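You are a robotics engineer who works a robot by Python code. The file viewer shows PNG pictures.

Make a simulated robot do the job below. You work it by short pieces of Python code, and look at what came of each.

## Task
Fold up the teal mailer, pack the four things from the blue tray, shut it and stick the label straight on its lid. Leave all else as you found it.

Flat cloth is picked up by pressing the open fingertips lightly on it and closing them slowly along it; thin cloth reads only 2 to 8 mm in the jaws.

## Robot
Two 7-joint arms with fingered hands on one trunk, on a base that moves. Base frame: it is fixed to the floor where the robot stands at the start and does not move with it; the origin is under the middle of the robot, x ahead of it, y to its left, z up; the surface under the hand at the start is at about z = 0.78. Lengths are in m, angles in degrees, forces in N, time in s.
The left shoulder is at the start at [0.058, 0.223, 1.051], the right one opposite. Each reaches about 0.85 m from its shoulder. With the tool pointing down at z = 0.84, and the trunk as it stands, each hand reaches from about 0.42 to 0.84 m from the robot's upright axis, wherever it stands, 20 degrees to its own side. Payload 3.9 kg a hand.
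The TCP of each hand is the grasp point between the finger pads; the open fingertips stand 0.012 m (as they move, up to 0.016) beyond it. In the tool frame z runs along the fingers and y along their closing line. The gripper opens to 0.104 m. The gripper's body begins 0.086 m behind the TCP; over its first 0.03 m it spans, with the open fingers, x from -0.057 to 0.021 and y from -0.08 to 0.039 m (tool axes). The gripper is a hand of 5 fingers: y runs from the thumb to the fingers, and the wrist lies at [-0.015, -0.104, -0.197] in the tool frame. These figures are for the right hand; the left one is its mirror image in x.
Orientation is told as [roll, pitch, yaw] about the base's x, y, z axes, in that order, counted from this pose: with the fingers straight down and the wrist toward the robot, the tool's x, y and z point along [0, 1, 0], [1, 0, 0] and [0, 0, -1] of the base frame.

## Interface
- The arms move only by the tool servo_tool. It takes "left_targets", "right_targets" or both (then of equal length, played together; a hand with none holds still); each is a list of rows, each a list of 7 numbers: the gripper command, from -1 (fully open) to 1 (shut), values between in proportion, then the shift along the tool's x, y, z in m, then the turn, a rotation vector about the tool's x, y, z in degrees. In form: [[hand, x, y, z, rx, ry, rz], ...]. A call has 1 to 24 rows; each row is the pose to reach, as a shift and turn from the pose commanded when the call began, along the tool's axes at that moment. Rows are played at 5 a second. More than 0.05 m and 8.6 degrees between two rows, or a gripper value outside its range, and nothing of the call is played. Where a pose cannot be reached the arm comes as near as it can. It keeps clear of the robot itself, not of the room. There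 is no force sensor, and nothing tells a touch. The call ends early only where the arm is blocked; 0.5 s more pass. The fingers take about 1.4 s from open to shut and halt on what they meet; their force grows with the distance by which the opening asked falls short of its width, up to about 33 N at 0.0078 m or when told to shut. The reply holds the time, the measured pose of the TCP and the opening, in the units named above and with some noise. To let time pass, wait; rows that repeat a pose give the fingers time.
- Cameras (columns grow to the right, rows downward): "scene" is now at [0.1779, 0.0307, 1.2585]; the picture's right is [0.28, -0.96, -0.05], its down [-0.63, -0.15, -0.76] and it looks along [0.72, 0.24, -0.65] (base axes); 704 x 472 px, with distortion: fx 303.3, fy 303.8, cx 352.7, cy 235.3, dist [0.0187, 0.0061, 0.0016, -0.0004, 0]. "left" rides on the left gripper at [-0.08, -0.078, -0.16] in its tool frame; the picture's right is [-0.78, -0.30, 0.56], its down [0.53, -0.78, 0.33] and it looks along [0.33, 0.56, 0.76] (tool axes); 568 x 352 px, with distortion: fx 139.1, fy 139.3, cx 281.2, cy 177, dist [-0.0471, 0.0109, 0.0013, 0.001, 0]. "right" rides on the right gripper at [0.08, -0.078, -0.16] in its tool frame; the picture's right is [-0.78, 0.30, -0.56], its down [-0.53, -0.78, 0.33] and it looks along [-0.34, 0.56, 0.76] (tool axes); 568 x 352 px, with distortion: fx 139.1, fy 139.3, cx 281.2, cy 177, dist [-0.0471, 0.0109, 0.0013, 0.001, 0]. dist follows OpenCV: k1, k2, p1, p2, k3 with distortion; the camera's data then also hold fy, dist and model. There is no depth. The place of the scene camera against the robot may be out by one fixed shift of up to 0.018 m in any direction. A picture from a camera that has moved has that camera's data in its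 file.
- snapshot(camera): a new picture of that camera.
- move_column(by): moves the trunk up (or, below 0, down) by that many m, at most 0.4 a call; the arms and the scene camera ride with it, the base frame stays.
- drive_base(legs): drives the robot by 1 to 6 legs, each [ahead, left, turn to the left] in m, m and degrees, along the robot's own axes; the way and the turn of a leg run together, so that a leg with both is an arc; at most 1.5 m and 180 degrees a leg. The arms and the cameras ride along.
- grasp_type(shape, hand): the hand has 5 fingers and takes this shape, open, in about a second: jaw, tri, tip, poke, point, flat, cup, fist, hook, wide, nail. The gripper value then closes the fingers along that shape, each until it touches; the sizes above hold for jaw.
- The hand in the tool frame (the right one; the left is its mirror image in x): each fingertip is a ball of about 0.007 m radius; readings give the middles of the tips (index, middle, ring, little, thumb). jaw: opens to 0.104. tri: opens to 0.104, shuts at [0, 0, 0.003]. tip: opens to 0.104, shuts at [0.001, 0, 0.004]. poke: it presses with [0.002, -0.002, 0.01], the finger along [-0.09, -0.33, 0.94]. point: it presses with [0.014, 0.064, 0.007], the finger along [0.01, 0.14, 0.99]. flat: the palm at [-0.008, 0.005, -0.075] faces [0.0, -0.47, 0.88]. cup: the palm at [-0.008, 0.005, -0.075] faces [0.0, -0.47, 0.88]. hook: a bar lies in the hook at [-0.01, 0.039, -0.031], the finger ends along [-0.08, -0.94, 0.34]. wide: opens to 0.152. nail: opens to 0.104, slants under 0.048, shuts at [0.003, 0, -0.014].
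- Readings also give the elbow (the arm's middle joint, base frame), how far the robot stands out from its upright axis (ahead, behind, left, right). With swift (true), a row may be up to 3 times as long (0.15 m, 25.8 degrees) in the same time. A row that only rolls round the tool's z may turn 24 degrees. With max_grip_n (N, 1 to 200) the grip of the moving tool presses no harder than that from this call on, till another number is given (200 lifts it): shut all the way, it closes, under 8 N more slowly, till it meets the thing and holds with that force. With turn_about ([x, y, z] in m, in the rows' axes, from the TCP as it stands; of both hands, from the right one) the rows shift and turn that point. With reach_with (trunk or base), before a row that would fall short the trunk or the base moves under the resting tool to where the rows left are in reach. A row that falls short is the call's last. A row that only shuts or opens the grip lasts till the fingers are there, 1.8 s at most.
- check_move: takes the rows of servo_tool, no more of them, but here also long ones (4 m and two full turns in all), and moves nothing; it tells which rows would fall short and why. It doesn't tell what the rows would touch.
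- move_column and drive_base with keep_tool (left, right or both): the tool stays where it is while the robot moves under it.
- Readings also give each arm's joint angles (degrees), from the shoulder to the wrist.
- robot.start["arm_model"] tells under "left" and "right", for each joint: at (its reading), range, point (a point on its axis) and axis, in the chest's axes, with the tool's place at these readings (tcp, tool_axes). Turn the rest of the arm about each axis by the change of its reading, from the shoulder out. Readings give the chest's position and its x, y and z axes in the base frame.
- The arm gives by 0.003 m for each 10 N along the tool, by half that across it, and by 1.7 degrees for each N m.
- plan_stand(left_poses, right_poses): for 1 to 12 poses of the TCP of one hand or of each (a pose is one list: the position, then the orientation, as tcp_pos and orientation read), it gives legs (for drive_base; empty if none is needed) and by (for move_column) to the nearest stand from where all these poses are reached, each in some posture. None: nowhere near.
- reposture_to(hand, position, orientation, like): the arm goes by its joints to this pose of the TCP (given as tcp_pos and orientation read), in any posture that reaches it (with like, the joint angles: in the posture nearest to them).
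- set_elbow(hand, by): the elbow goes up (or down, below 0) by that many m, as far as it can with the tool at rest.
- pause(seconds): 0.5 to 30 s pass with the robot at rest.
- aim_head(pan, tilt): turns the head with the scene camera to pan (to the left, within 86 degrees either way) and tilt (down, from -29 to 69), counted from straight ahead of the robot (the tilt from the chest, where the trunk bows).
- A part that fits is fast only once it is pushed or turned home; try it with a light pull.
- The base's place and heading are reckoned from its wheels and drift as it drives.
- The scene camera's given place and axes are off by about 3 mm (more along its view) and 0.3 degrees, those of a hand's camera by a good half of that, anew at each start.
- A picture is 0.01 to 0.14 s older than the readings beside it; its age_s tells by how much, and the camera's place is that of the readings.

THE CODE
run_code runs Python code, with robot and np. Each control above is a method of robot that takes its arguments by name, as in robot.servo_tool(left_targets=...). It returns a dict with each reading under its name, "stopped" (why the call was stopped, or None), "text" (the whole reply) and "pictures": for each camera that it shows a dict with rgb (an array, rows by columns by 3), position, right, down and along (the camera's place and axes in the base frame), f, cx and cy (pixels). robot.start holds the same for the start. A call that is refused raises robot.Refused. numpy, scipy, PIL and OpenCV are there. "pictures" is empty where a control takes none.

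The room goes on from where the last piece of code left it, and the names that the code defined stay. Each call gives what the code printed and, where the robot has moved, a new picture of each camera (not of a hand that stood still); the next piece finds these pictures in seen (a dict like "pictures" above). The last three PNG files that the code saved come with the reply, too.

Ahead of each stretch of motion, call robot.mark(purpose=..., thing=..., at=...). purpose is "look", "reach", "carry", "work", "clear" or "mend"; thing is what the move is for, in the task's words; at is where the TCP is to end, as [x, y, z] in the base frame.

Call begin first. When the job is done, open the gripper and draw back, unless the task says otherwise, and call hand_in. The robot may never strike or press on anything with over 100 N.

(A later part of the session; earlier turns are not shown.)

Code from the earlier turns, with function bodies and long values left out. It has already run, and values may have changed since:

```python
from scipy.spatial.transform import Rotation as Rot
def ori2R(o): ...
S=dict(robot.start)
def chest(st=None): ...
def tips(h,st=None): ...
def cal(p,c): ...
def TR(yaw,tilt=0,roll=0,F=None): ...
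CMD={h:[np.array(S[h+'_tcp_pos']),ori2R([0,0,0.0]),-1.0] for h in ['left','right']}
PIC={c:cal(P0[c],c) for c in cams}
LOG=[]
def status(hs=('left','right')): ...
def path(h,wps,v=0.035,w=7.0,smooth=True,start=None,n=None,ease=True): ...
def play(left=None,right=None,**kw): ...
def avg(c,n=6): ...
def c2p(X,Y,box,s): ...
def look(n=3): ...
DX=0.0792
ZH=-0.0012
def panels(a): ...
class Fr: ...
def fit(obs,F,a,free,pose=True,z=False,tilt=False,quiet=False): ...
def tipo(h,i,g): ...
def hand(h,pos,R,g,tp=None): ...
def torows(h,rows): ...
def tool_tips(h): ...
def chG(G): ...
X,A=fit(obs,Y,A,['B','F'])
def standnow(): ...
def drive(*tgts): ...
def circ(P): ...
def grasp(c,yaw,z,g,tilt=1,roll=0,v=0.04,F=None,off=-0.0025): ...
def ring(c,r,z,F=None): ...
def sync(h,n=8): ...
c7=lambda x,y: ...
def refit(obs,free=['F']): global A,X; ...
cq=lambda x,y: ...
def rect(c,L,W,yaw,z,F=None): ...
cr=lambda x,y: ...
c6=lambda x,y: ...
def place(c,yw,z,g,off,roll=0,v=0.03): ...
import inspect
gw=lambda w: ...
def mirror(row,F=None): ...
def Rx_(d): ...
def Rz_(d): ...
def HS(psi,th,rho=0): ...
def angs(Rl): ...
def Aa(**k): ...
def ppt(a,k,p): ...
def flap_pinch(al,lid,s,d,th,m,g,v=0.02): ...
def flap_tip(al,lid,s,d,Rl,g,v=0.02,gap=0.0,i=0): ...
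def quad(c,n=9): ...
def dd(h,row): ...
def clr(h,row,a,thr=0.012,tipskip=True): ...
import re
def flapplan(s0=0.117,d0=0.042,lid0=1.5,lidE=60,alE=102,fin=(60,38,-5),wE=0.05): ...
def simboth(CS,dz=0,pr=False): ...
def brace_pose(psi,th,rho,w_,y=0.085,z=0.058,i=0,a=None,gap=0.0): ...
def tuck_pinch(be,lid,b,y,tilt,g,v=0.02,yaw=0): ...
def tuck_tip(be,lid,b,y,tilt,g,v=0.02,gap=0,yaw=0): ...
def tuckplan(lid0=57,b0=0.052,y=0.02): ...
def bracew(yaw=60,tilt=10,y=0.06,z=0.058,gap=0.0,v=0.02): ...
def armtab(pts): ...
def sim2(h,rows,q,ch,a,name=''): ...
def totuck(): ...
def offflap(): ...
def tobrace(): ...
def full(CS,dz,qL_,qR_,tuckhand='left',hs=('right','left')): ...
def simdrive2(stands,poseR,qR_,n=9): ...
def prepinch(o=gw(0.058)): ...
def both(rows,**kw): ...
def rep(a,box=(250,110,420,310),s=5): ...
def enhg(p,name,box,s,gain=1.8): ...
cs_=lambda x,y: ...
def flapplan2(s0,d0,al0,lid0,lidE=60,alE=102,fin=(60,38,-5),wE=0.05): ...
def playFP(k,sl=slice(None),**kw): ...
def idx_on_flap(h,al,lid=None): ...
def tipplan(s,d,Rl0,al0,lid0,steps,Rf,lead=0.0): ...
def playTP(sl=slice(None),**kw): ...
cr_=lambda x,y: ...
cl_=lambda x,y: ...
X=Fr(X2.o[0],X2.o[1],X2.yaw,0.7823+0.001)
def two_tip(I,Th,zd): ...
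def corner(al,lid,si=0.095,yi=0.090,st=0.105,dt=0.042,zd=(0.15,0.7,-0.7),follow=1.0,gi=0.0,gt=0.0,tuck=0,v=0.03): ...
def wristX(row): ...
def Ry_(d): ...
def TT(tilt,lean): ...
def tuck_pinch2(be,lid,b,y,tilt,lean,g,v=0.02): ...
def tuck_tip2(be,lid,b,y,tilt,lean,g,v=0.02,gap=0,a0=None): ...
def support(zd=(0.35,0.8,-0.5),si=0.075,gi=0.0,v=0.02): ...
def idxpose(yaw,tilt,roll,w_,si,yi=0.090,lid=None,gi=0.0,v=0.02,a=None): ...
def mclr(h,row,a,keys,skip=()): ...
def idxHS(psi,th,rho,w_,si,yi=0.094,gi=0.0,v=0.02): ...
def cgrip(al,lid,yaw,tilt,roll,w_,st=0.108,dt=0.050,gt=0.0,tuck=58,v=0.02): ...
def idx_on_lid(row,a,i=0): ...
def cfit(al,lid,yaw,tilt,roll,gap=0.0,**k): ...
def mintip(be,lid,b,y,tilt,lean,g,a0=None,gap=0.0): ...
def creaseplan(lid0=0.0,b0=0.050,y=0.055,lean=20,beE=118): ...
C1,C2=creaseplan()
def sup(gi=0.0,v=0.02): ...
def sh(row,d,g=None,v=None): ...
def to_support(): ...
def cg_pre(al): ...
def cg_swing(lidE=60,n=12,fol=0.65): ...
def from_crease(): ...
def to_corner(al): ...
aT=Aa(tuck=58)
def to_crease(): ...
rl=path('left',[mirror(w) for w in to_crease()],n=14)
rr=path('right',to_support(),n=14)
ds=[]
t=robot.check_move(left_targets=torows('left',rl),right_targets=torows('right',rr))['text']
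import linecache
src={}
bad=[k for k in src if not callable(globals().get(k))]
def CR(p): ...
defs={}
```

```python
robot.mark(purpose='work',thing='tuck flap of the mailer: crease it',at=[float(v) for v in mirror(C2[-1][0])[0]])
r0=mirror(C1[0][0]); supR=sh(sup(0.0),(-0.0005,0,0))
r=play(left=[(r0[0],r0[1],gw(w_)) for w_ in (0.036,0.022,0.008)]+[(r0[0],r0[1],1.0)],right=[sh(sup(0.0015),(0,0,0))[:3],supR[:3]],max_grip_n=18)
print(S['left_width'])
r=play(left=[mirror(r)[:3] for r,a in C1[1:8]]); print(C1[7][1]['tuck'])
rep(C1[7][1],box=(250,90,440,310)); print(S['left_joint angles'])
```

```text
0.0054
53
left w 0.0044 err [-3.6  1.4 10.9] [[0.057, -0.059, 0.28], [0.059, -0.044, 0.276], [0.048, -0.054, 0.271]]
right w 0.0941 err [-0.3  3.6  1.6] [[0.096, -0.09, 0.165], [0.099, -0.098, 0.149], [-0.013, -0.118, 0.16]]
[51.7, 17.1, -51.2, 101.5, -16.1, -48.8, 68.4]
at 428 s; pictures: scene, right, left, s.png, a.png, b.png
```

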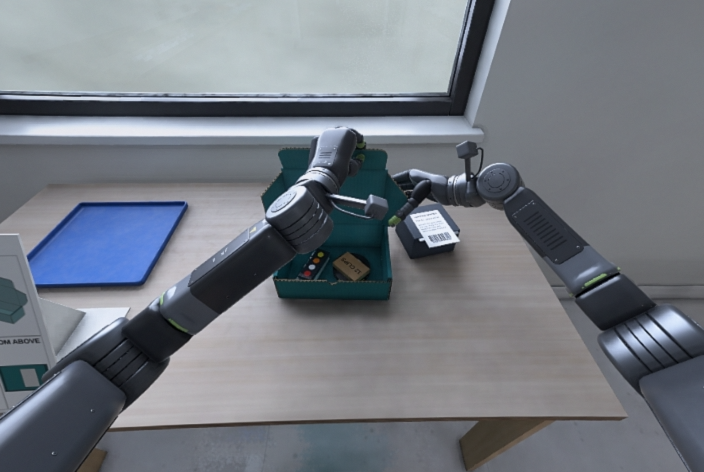

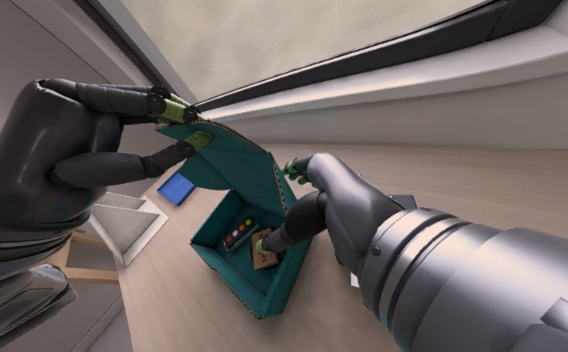

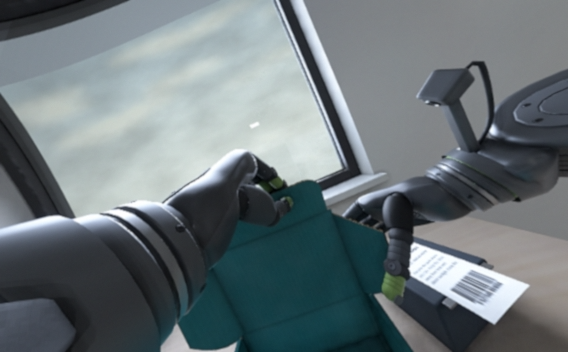

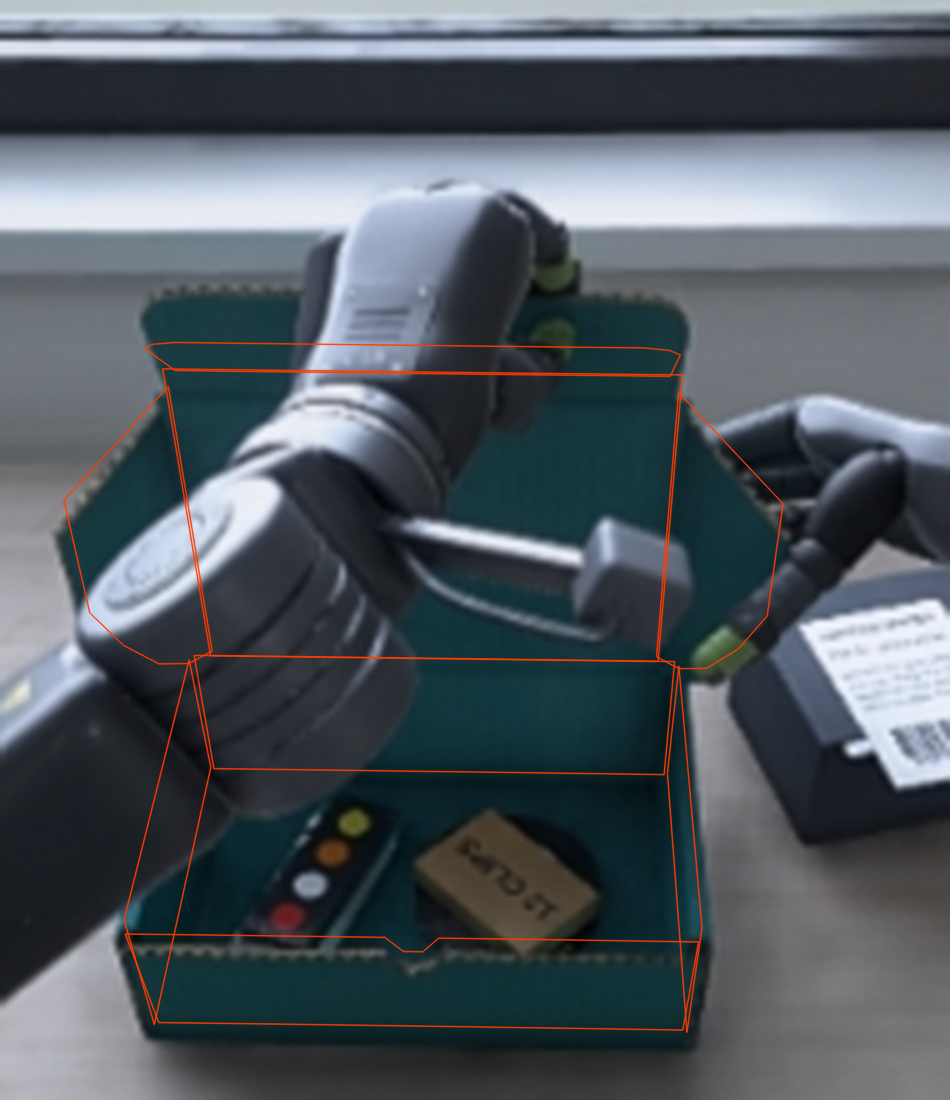

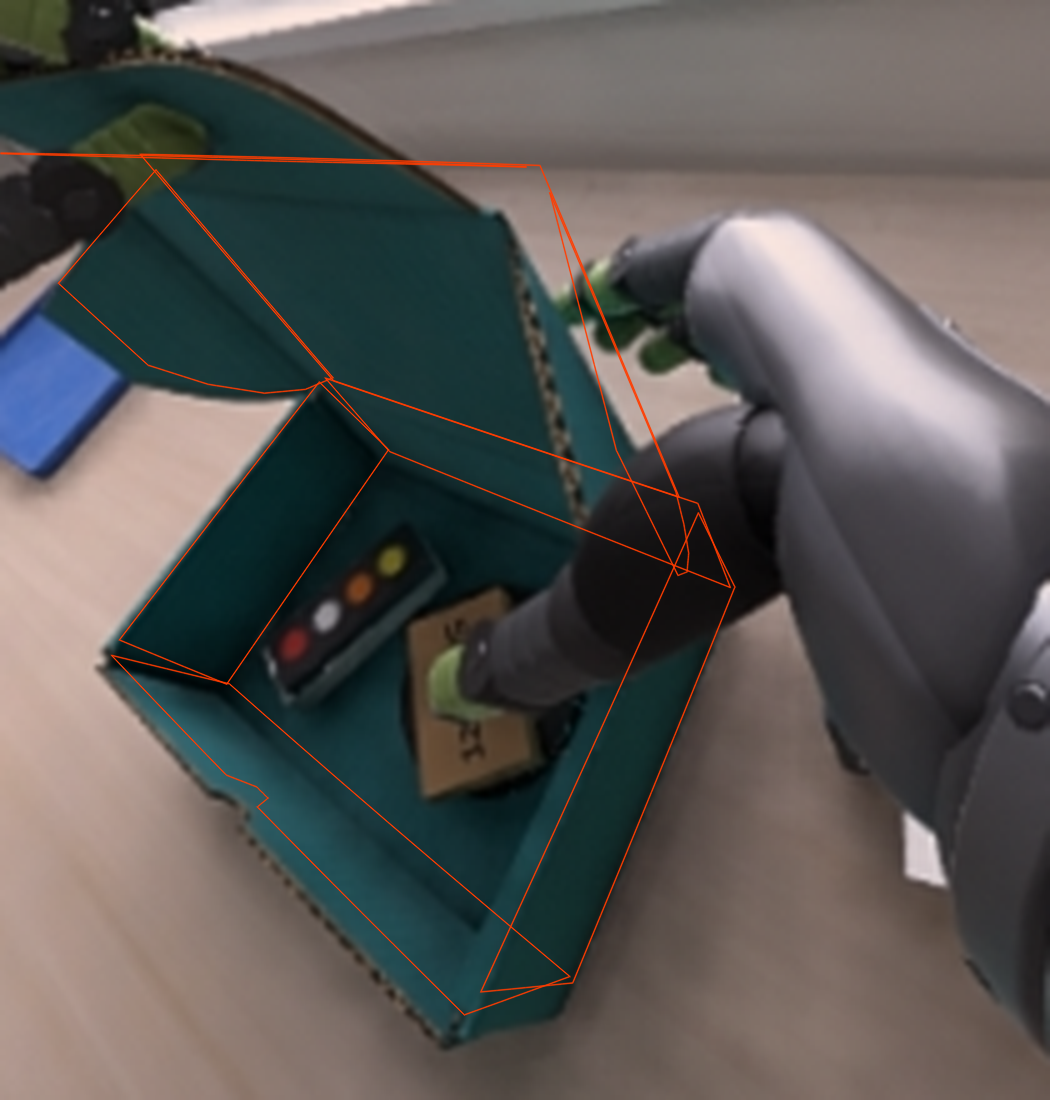

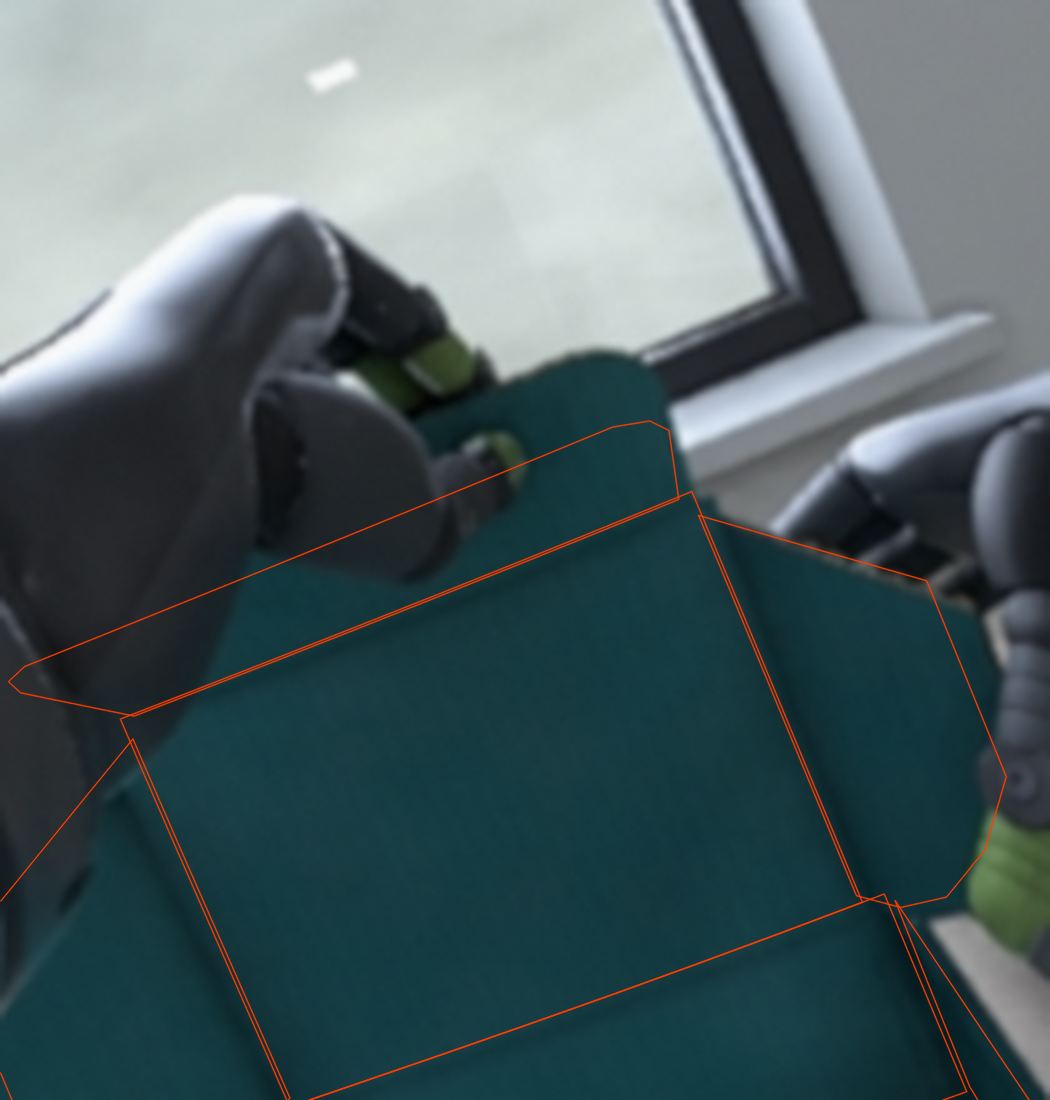

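```python
print(LOG[-1][:1500]); status()
look(6)
for h in ('left',):
    rs=avg(h,6); pc=np.mean([r['pictures'][h]['position'] for r in rs],0); Rm_=ori2R(S[h+'_orientation']); pm=pc-Rm_@np.array([0.08 if h=='right' else -0.08,-0.078,-0.16])
    print(h,(X.R.T@(pm-CMD[h][0])*1000).round(1),np.degrees(X.R.T@Rot.from_matrix(Rm_@CMD[h][1].T).as_rotvec()).round(2))
print(X.l(tips('left')).round(4)); print(np.round(tool_tips('left'),4))
enhg(PIC['right'],'a.png',(130,70,330,270),6); enhg(PIC['left'],'b.png',(180,140,420,352),5); enhg(PIC['scene'],'s.png',(250,120,420,305),6)
```

```text
time: 427.5
left_tcp_pos: [0.8198, -0.0011, 1.0563]
left_orientation: [-20.2, -53.3, -5.5]
left_width: 0.0044
left_shape: jaw
left_fingertips: [[-0.0053, 0.0102, 0.0039], [0.0103, 0.0079, 0.0027], [0.0271, 0.0059, -0.0004], [0.0437, 0.0104, -0.0114], [-0.0014, -0.0026, 0.0003]]
left_joint angles: [51.7, 17.1, -51.2, 101.5, -16.1, -48.8, 68.4]
left_elbow: [0.4955, 0.3449, 0.9577]
right_tcp_pos: [0.8079, -0.0555, 0.9447]
right_orientation: [57.8, 0.5, 7.0]
right_width: 0.0941
right_shape: jaw
right_fingertips: [[0.0063, 0.0561, 0.0026], [-0.0112, 0.057, 0.0043], [-0.0285, 0.0587, 0.0005], [-0.0426, 0.0548, -0.0175], [-0.0006, -0.0571, 0.0025]]
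right_joint angles: [57.1, 29.6, -44.7, 69.4, 96.1, -49.8, 20.1]
right_elbow: [0.4383, -0.3281, 1.0009]
left joints allow a turn about the tool's z of: [340.0, -70.0]
trunk travel left (down, up): [-0.273, 0.118]
robot x, y, heading: [0.2039, 0.0611, -4.8]
stands out: [0.7, 0.382, 0.376, 0.451]
chest position: [0.1839, 0.0667, 1.1593]
chest axes: [[0.9956, -0.0783, -0.0506], [0.0784, 0.9969, -0.0003], [0.0505, -0.0037, 0.9987]]
head pan, tilt: [0.0, 41.9]
left B [ 0.1859 -0.1402  0.2763] ori [-20.2, -53.3, -5.5] err [-3.4  1.7 10.9] 0.7 deg w 0.0044 jaw q [51.7, 17.1, -51.2, 101.5, -16.1, -48.8, 68.4]
right B [ 0.1597 -0.1893  0.1647] ori [57.8, 0.5, 7.0] err [0.1 3.6 1.6] 0.6 deg w 0.0941 jaw q [57.1, 29.6, -44.7, 69.4, 96.1, -49.8, 20.1]
t 427.5 stopped None chest [0.1839, 0.0667, 1.1593]
left [-3.   1.   9.1] [-0.12 -0.57 -0.36]
[[ 0.0571 -0.0589  0.2801]
 [ 0.0592 -0.0439  0.2757]
 [ 0.0604 -0.0271  0.2724]
 [ 0.0595 -0.0077  0.2787]
 [ 0.0478 -0.054   0.271 ]]
[[-0.0053  0.0102  0.0039]
 [ 0.0103  0.0079  0.0027]
 [ 0.0271  0.0059 -0.0004]
 [ 0.0437  0.0104 -0.0114]
 [-0.0014 -0.0026  0.0003]]
at 431 s; pictures: a.png, b.png, s.png
```

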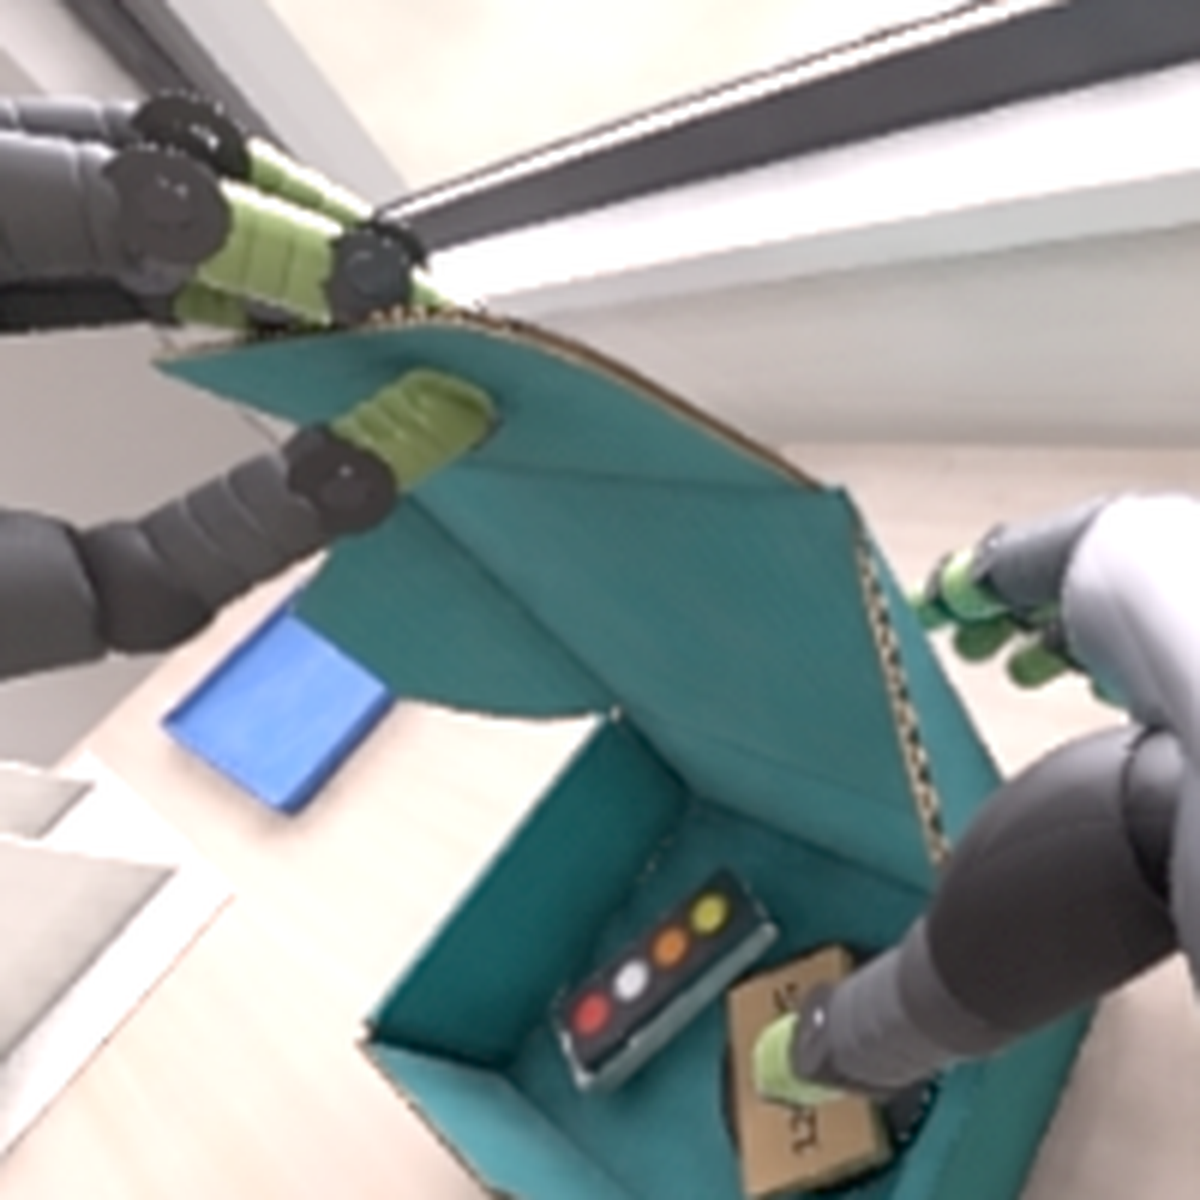

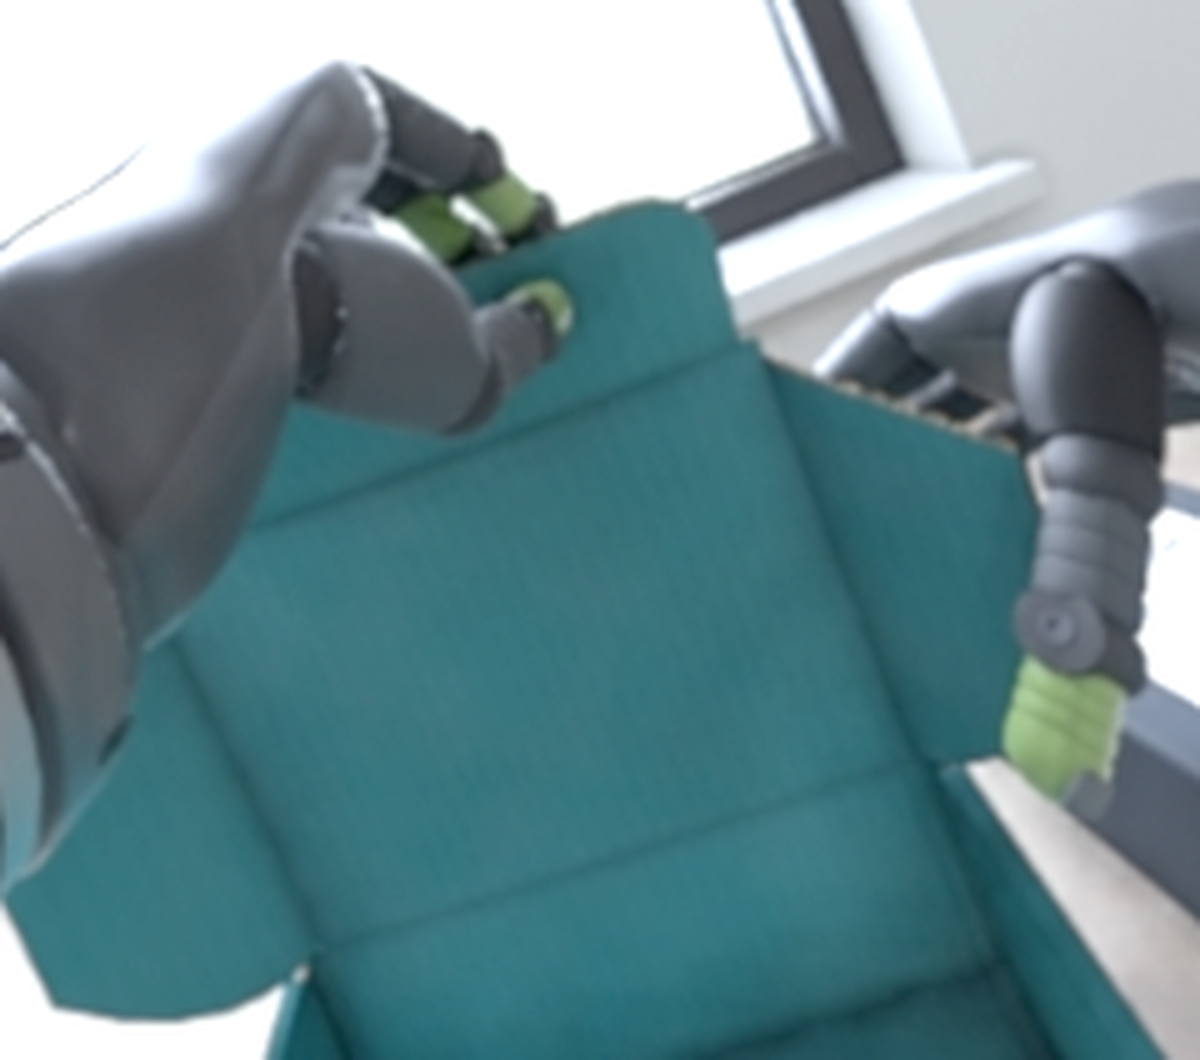

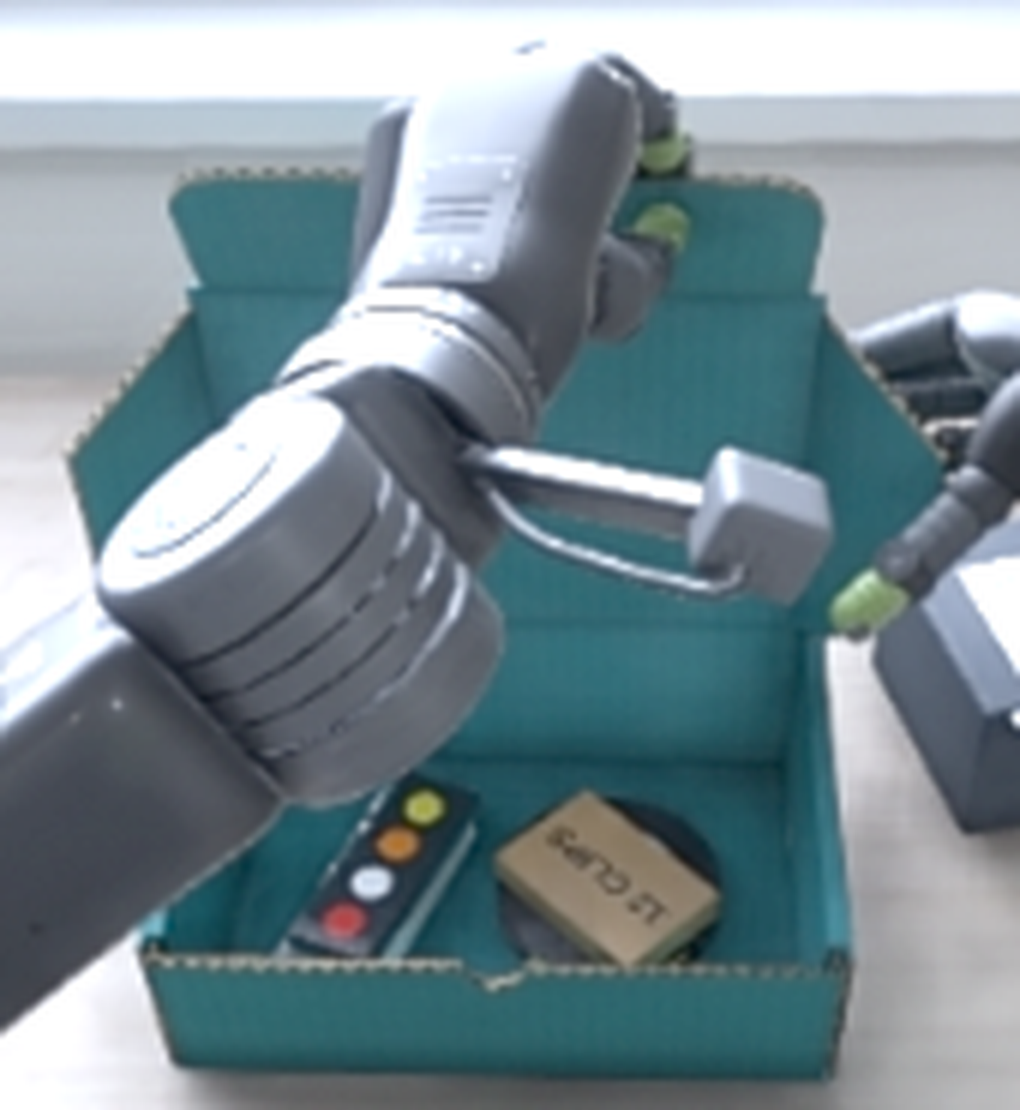

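```python
ps,pr_,pl_=PIC['scene'],PIC['right'],PIC['left']
cr_=lambda x,y:c2p(x,y,(130,70),6); cl_=lambda x,y:c2p(x,y,(180,140),5)
obs=[(ps,cs_(188,290),'lid',(0.3085,0.109)),(ps,cs_(826,296),'lid',(0.3085,-0.109)),(pr_,cr_(846,489),'lid',(0.3085,-0.109)),(pl_,cl_(757,341),'lid',(0.3085,-0.109)),
(pr_,cr_(620,700),'lid',(0.1545,0.109)),(pl_,cl_(318,945),'lid',(0.1545,0.109)),(pl_,cl_(925,760),'lid',(0.1545,-0.109)),(ps,cs_(797,626),'lid',(0.1545,-0.109)),
(ps,cs_(492,985),'F',(-0.1435,0)),(ps,cs_(176,1062),'base',(-DX-0.002,0.1215,-0.002)),(ps,cs_(832,1078),'base',(-DX-0.002,-0.1215,-0.002)),
(pr_,cr_(694,790),'base',(DX-0.001,0.1115)),(pr_,cr_(360,1042),'F',(-0.1545,0.117)),
(ps,cs_(176,190),'tuck',(0.372,0.098)),(ps,cs_(815,195),'tuck',(0.372,-0.098)),(pl_,cl_(688,208),'tuck',(0.372,-0.098)),(pr_,cr_(155,360),'tuck',(0.372,0.098)),
(ps,cs_(68,460),'dL',(0.279,0.175)),(pr_,cr_(937,862),'dR',(0.279,-0.175)),(pl_,cl_(1020,455),'dR',(0.279,-0.175))]
X2,A2=fit(obs,X,Aa(tuck=25),['lid','B','tuck','dL','dR'],z=True); print(X.l(X2.o),X2.yaw-X.yaw)
M=panels(A2)['tuck'][0]; print((((X2.l(tips('left'))-M[:3,3])@M[:3,:3])-[0.3085,0,0]).round(4)); print('hinge',ppt(A2,'lid',(0.3085,0,ZH)),'lid hinge',ppt(A2,'lid',(0.1545,0,ZH)),'pin',X2.l(np.array(S['left_tcp_pos'])))
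```

```text
pose [0.7671 0.0546 0.786 ] T [ 0.3172 -0.0255  0.0037] yaw -6.18 pitch 0.0 roll 0.0 {'lid': 4.7, 'B': 85.5, 'tuck': 30.4, 'dL': 58.2, 'dR': 52.2} res [0.9, -1.8, 0.8, -0.7, 0.0, 0.5, -1.5, 0.0, 2.4, 0.7, 1.3, 2.3, -2.1, -0.4, 0.2, -0.4, 0.4, -1.3, -0.5, 0.8, 0.5, 1.1, 2.2, 0.4, -0.5, -0.3, 0.6, -0.9, 0.1, 0.3, -3.2, -0.7, -0.5, 2.5, 1.1, -2.4, 1.0, 2.7, -1.3, -0.3]
[-0.00809362 -0.00196803  0.00273377] -0.8781101018955342
[[ 0.0521 -0.056  -0.0104]
 [ 0.0473 -0.0409 -0.0097]
 [ 0.044  -0.024  -0.0088]
 [ 0.0501 -0.0047 -0.011 ]
 [ 0.049  -0.0512  0.0023]]
hinge [0.08464891 0.         0.22786506] lid hinge [0.08513397 0.         0.07386582] pin [ 0.05843013 -0.04973131  0.27026623]
at 431 s; pictures: none, as the robot has not moved
```

```python
X=Fr(X2.o[0],X2.o[1],X2.yaw,0.7823+0.002); A.update(lid=4.7,B=85.5)
c=mirror(CMD['left']); yy=X.l(c[0])[1]; print(X.l(c[0]),yy)
C3=[]
for be,tl,ld in ((38,54,0.008),(46,55,0.007),(54,57,0.006),(62,62,0.0055),(69,68,0.005),(76,74,0.0045)):
    row,a=tuck_pinch2(be,4.7,0.049,yy,tl,20,1.0); C3.append((sh(row,(0,0,-ld)),a))
print([X.l(r[0]).round(4).tolist() for r,a in C3])
supR=sup(0.002); print(X.l(supR[0]),X.l(CMD['right'][0]))
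r=play(left=[mirror(r)[:3] for r,a in C3],right=path('right',[supR],n=2))
rep(C3[-1][1],box=(250,90,440,310)); print(S['left_joint angles'])
```

```text
[0.06201291 0.05106154 0.26107986] 0.051061542755841134
[[0.0522, 0.05, 0.2602], [0.0471, 0.05, 0.2566], [0.0426, 0.05, 0.2523], [0.0389, 0.05, 0.2468], [0.0363, 0.05, 0.2416], [0.0343, 0.05, 0.2361]]
[ 0.04103613 -0.11148146  0.16042688] [ 0.05278324 -0.10871728  0.15877631]
left w 0.0028 err [-3.3 -1.3  6.5] [[0.034, -0.059, 0.25], [0.041, -0.041, 0.248], [0.032, -0.051, 0.237]]
right w 0.0941 err [1.9 0.6 0.6] [[0.097, -0.093, 0.165], [0.099, -0.101, 0.149], [-0.014, -0.122, 0.16]]
[32.7, 12.4, -43.4, 98.8, -66.8, -27.2, 92.1]
at 435 s; pictures: scene, right, left, s.png, a.png, b.png
```

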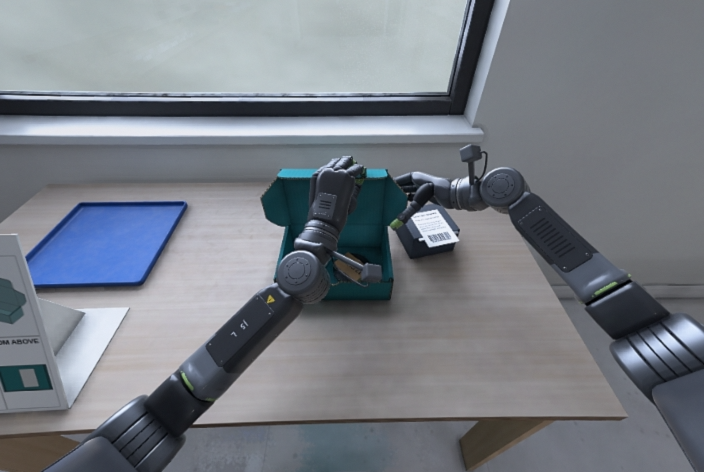

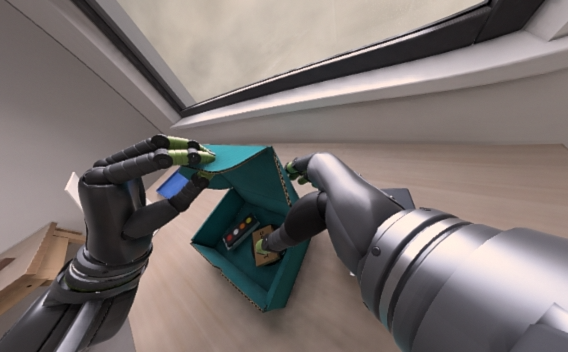

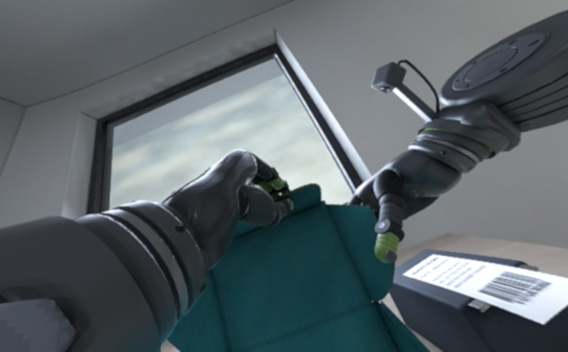

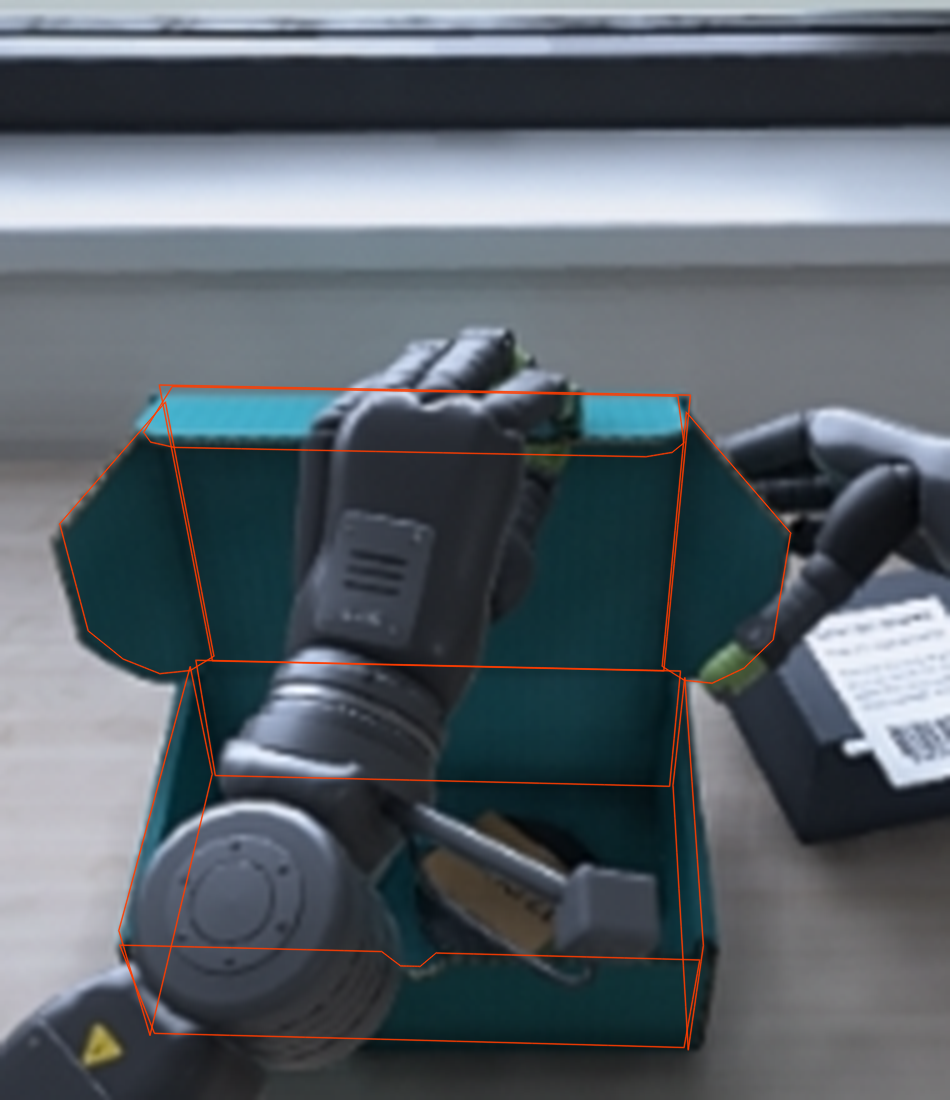

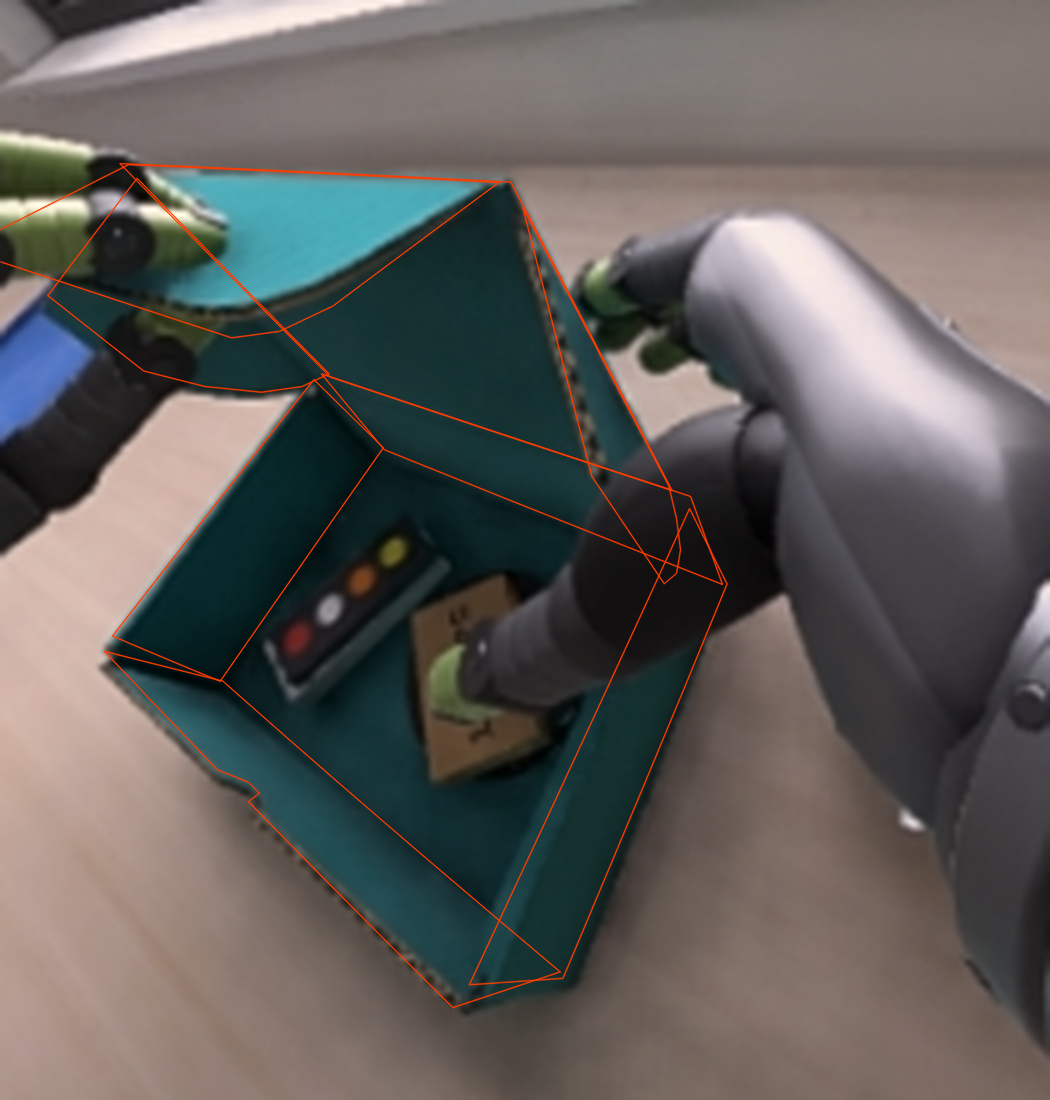

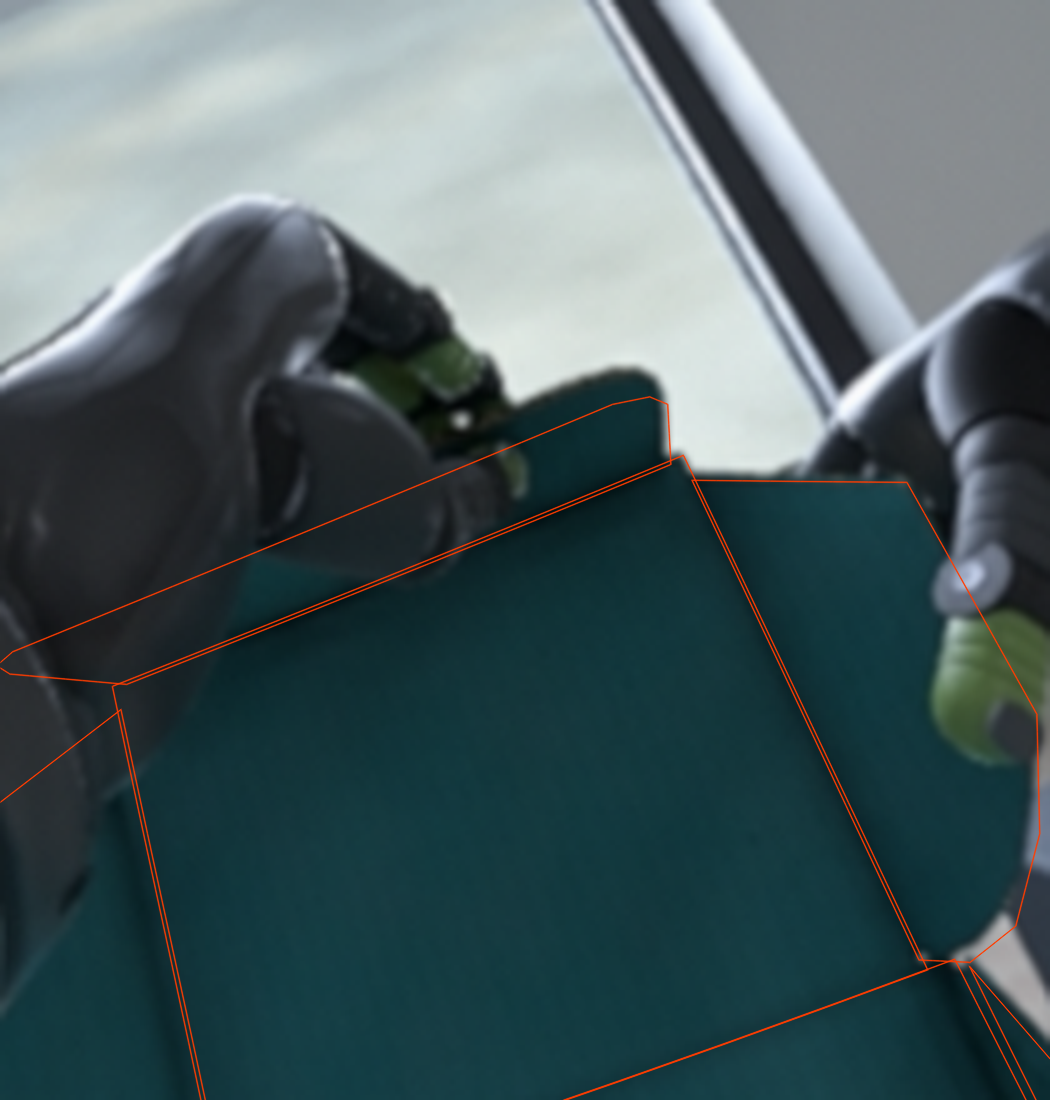

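```python
C4=[]
for be,tl,ln,ld in ((82,79,19,0.0055),(89,83,17,0.0055),(96,86,15,0.0055)):
    row,a=tuck_pinch2(be,4.7,0.050,yy,tl,ln,1.0); C4.append((sh(row,(0,0,-ld)),a))
row,a=C4[-1]; M=panels(a)['tuck'][0]; q=(X.l(row[0]+row[1]@tipo('right',0,gw(0.002)))-M[:3,3])@M[:3,:3]; b=q[0]-0.3085; y2=q[1]; print(b,y2)
for be,w_,ln in ((102,0.011,13),(108,0.023,11),(114,0.034,9),(119,0.042,7)):
    b-=0.0007; row,a=mintip(be,4.7,b,y2,86,ln,gw(w_)); C4.append((sh(row,(0,0,-0.005)),a))
for r_,a in C4:
    rr=mirror((r_[0],r_[1],min(r_[2],gw(0.004)))); print(a['tuck'],X.l(rr[0]).round(3),clr('left',rr,a,0.015))
sim2('left',[mirror(r_) for r_,a in C4],np.array(S['left_joint angles'],float),chest(),aT,'c4')
r=play(left=[mirror(r_)[:3] for r_,a in C4])
rep(C4[-1][1],box=(250,90,440,310)); print(S['left_joint angles'])
```

```text
0.04977331190488876 0.05711093946934918
82 [ 0.032 -0.05   0.23 ] ['tuck:idx1.00 -5,ring1.00 -4,mid1.00 -4,lit1.00 -2,th1.00 6']
89 [ 0.032 -0.05   0.224] ['tuck:idx1.00 -5,ring1.00 -5,mid1.00 -5,lit1.00 -2,th1.00 6']
96 [ 0.032 -0.05   0.217] ['tuck:idx1.00 -5,ring1.00 -5,mid1.00 -5,lit1.00 -2,th1.00 6']
102 [ 0.031 -0.05   0.209] ['tuck:mid1.00 -5,ring1.00 -5,idx1.00 -5,lit1.00 -1,th0.89 12']
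108 [ 0.032 -0.051  0.198] ['tuck:mid1.00 -5,ring1.00 -4,idx1.00 -4,lit1.00 0']
114 [ 0.033 -0.051  0.188] ['tuck:mid1.00 -5,idx1.00 -4,ring1.00 -4,lit1.00 2']
119 [ 0.034 -0.051  0.18 ] ['tuck:mid1.00 -5,idx1.00 -4,ring1.00 -3,lit1.00 4']
l c4              7 rows e0 margin 28 arm-card 24 arm-table 8 arm-lid 17 hand-card 35 hand-disp 15 dq 25 [  29    5  -47   79 -113  -44  123] elbow [-0.07  0.18  0.09]
left w 0.0472 err [-1.7 -1.4  2.1] [[0.036, -0.057, 0.218], [0.039, -0.042, 0.217], [0.034, -0.053, 0.153]]
right w 0.0941 err [ 3.1 -0.2 -0.7] [[0.099, -0.094, 0.163], [0.1, -0.102, 0.148], [-0.013, -0.123, 0.159]]
[31.2, 7.4, -51.7, 81.1, -106.8, -47.6, 119.9]
at 439 s; pictures: scene, left, s.png, a.png, b.png
```

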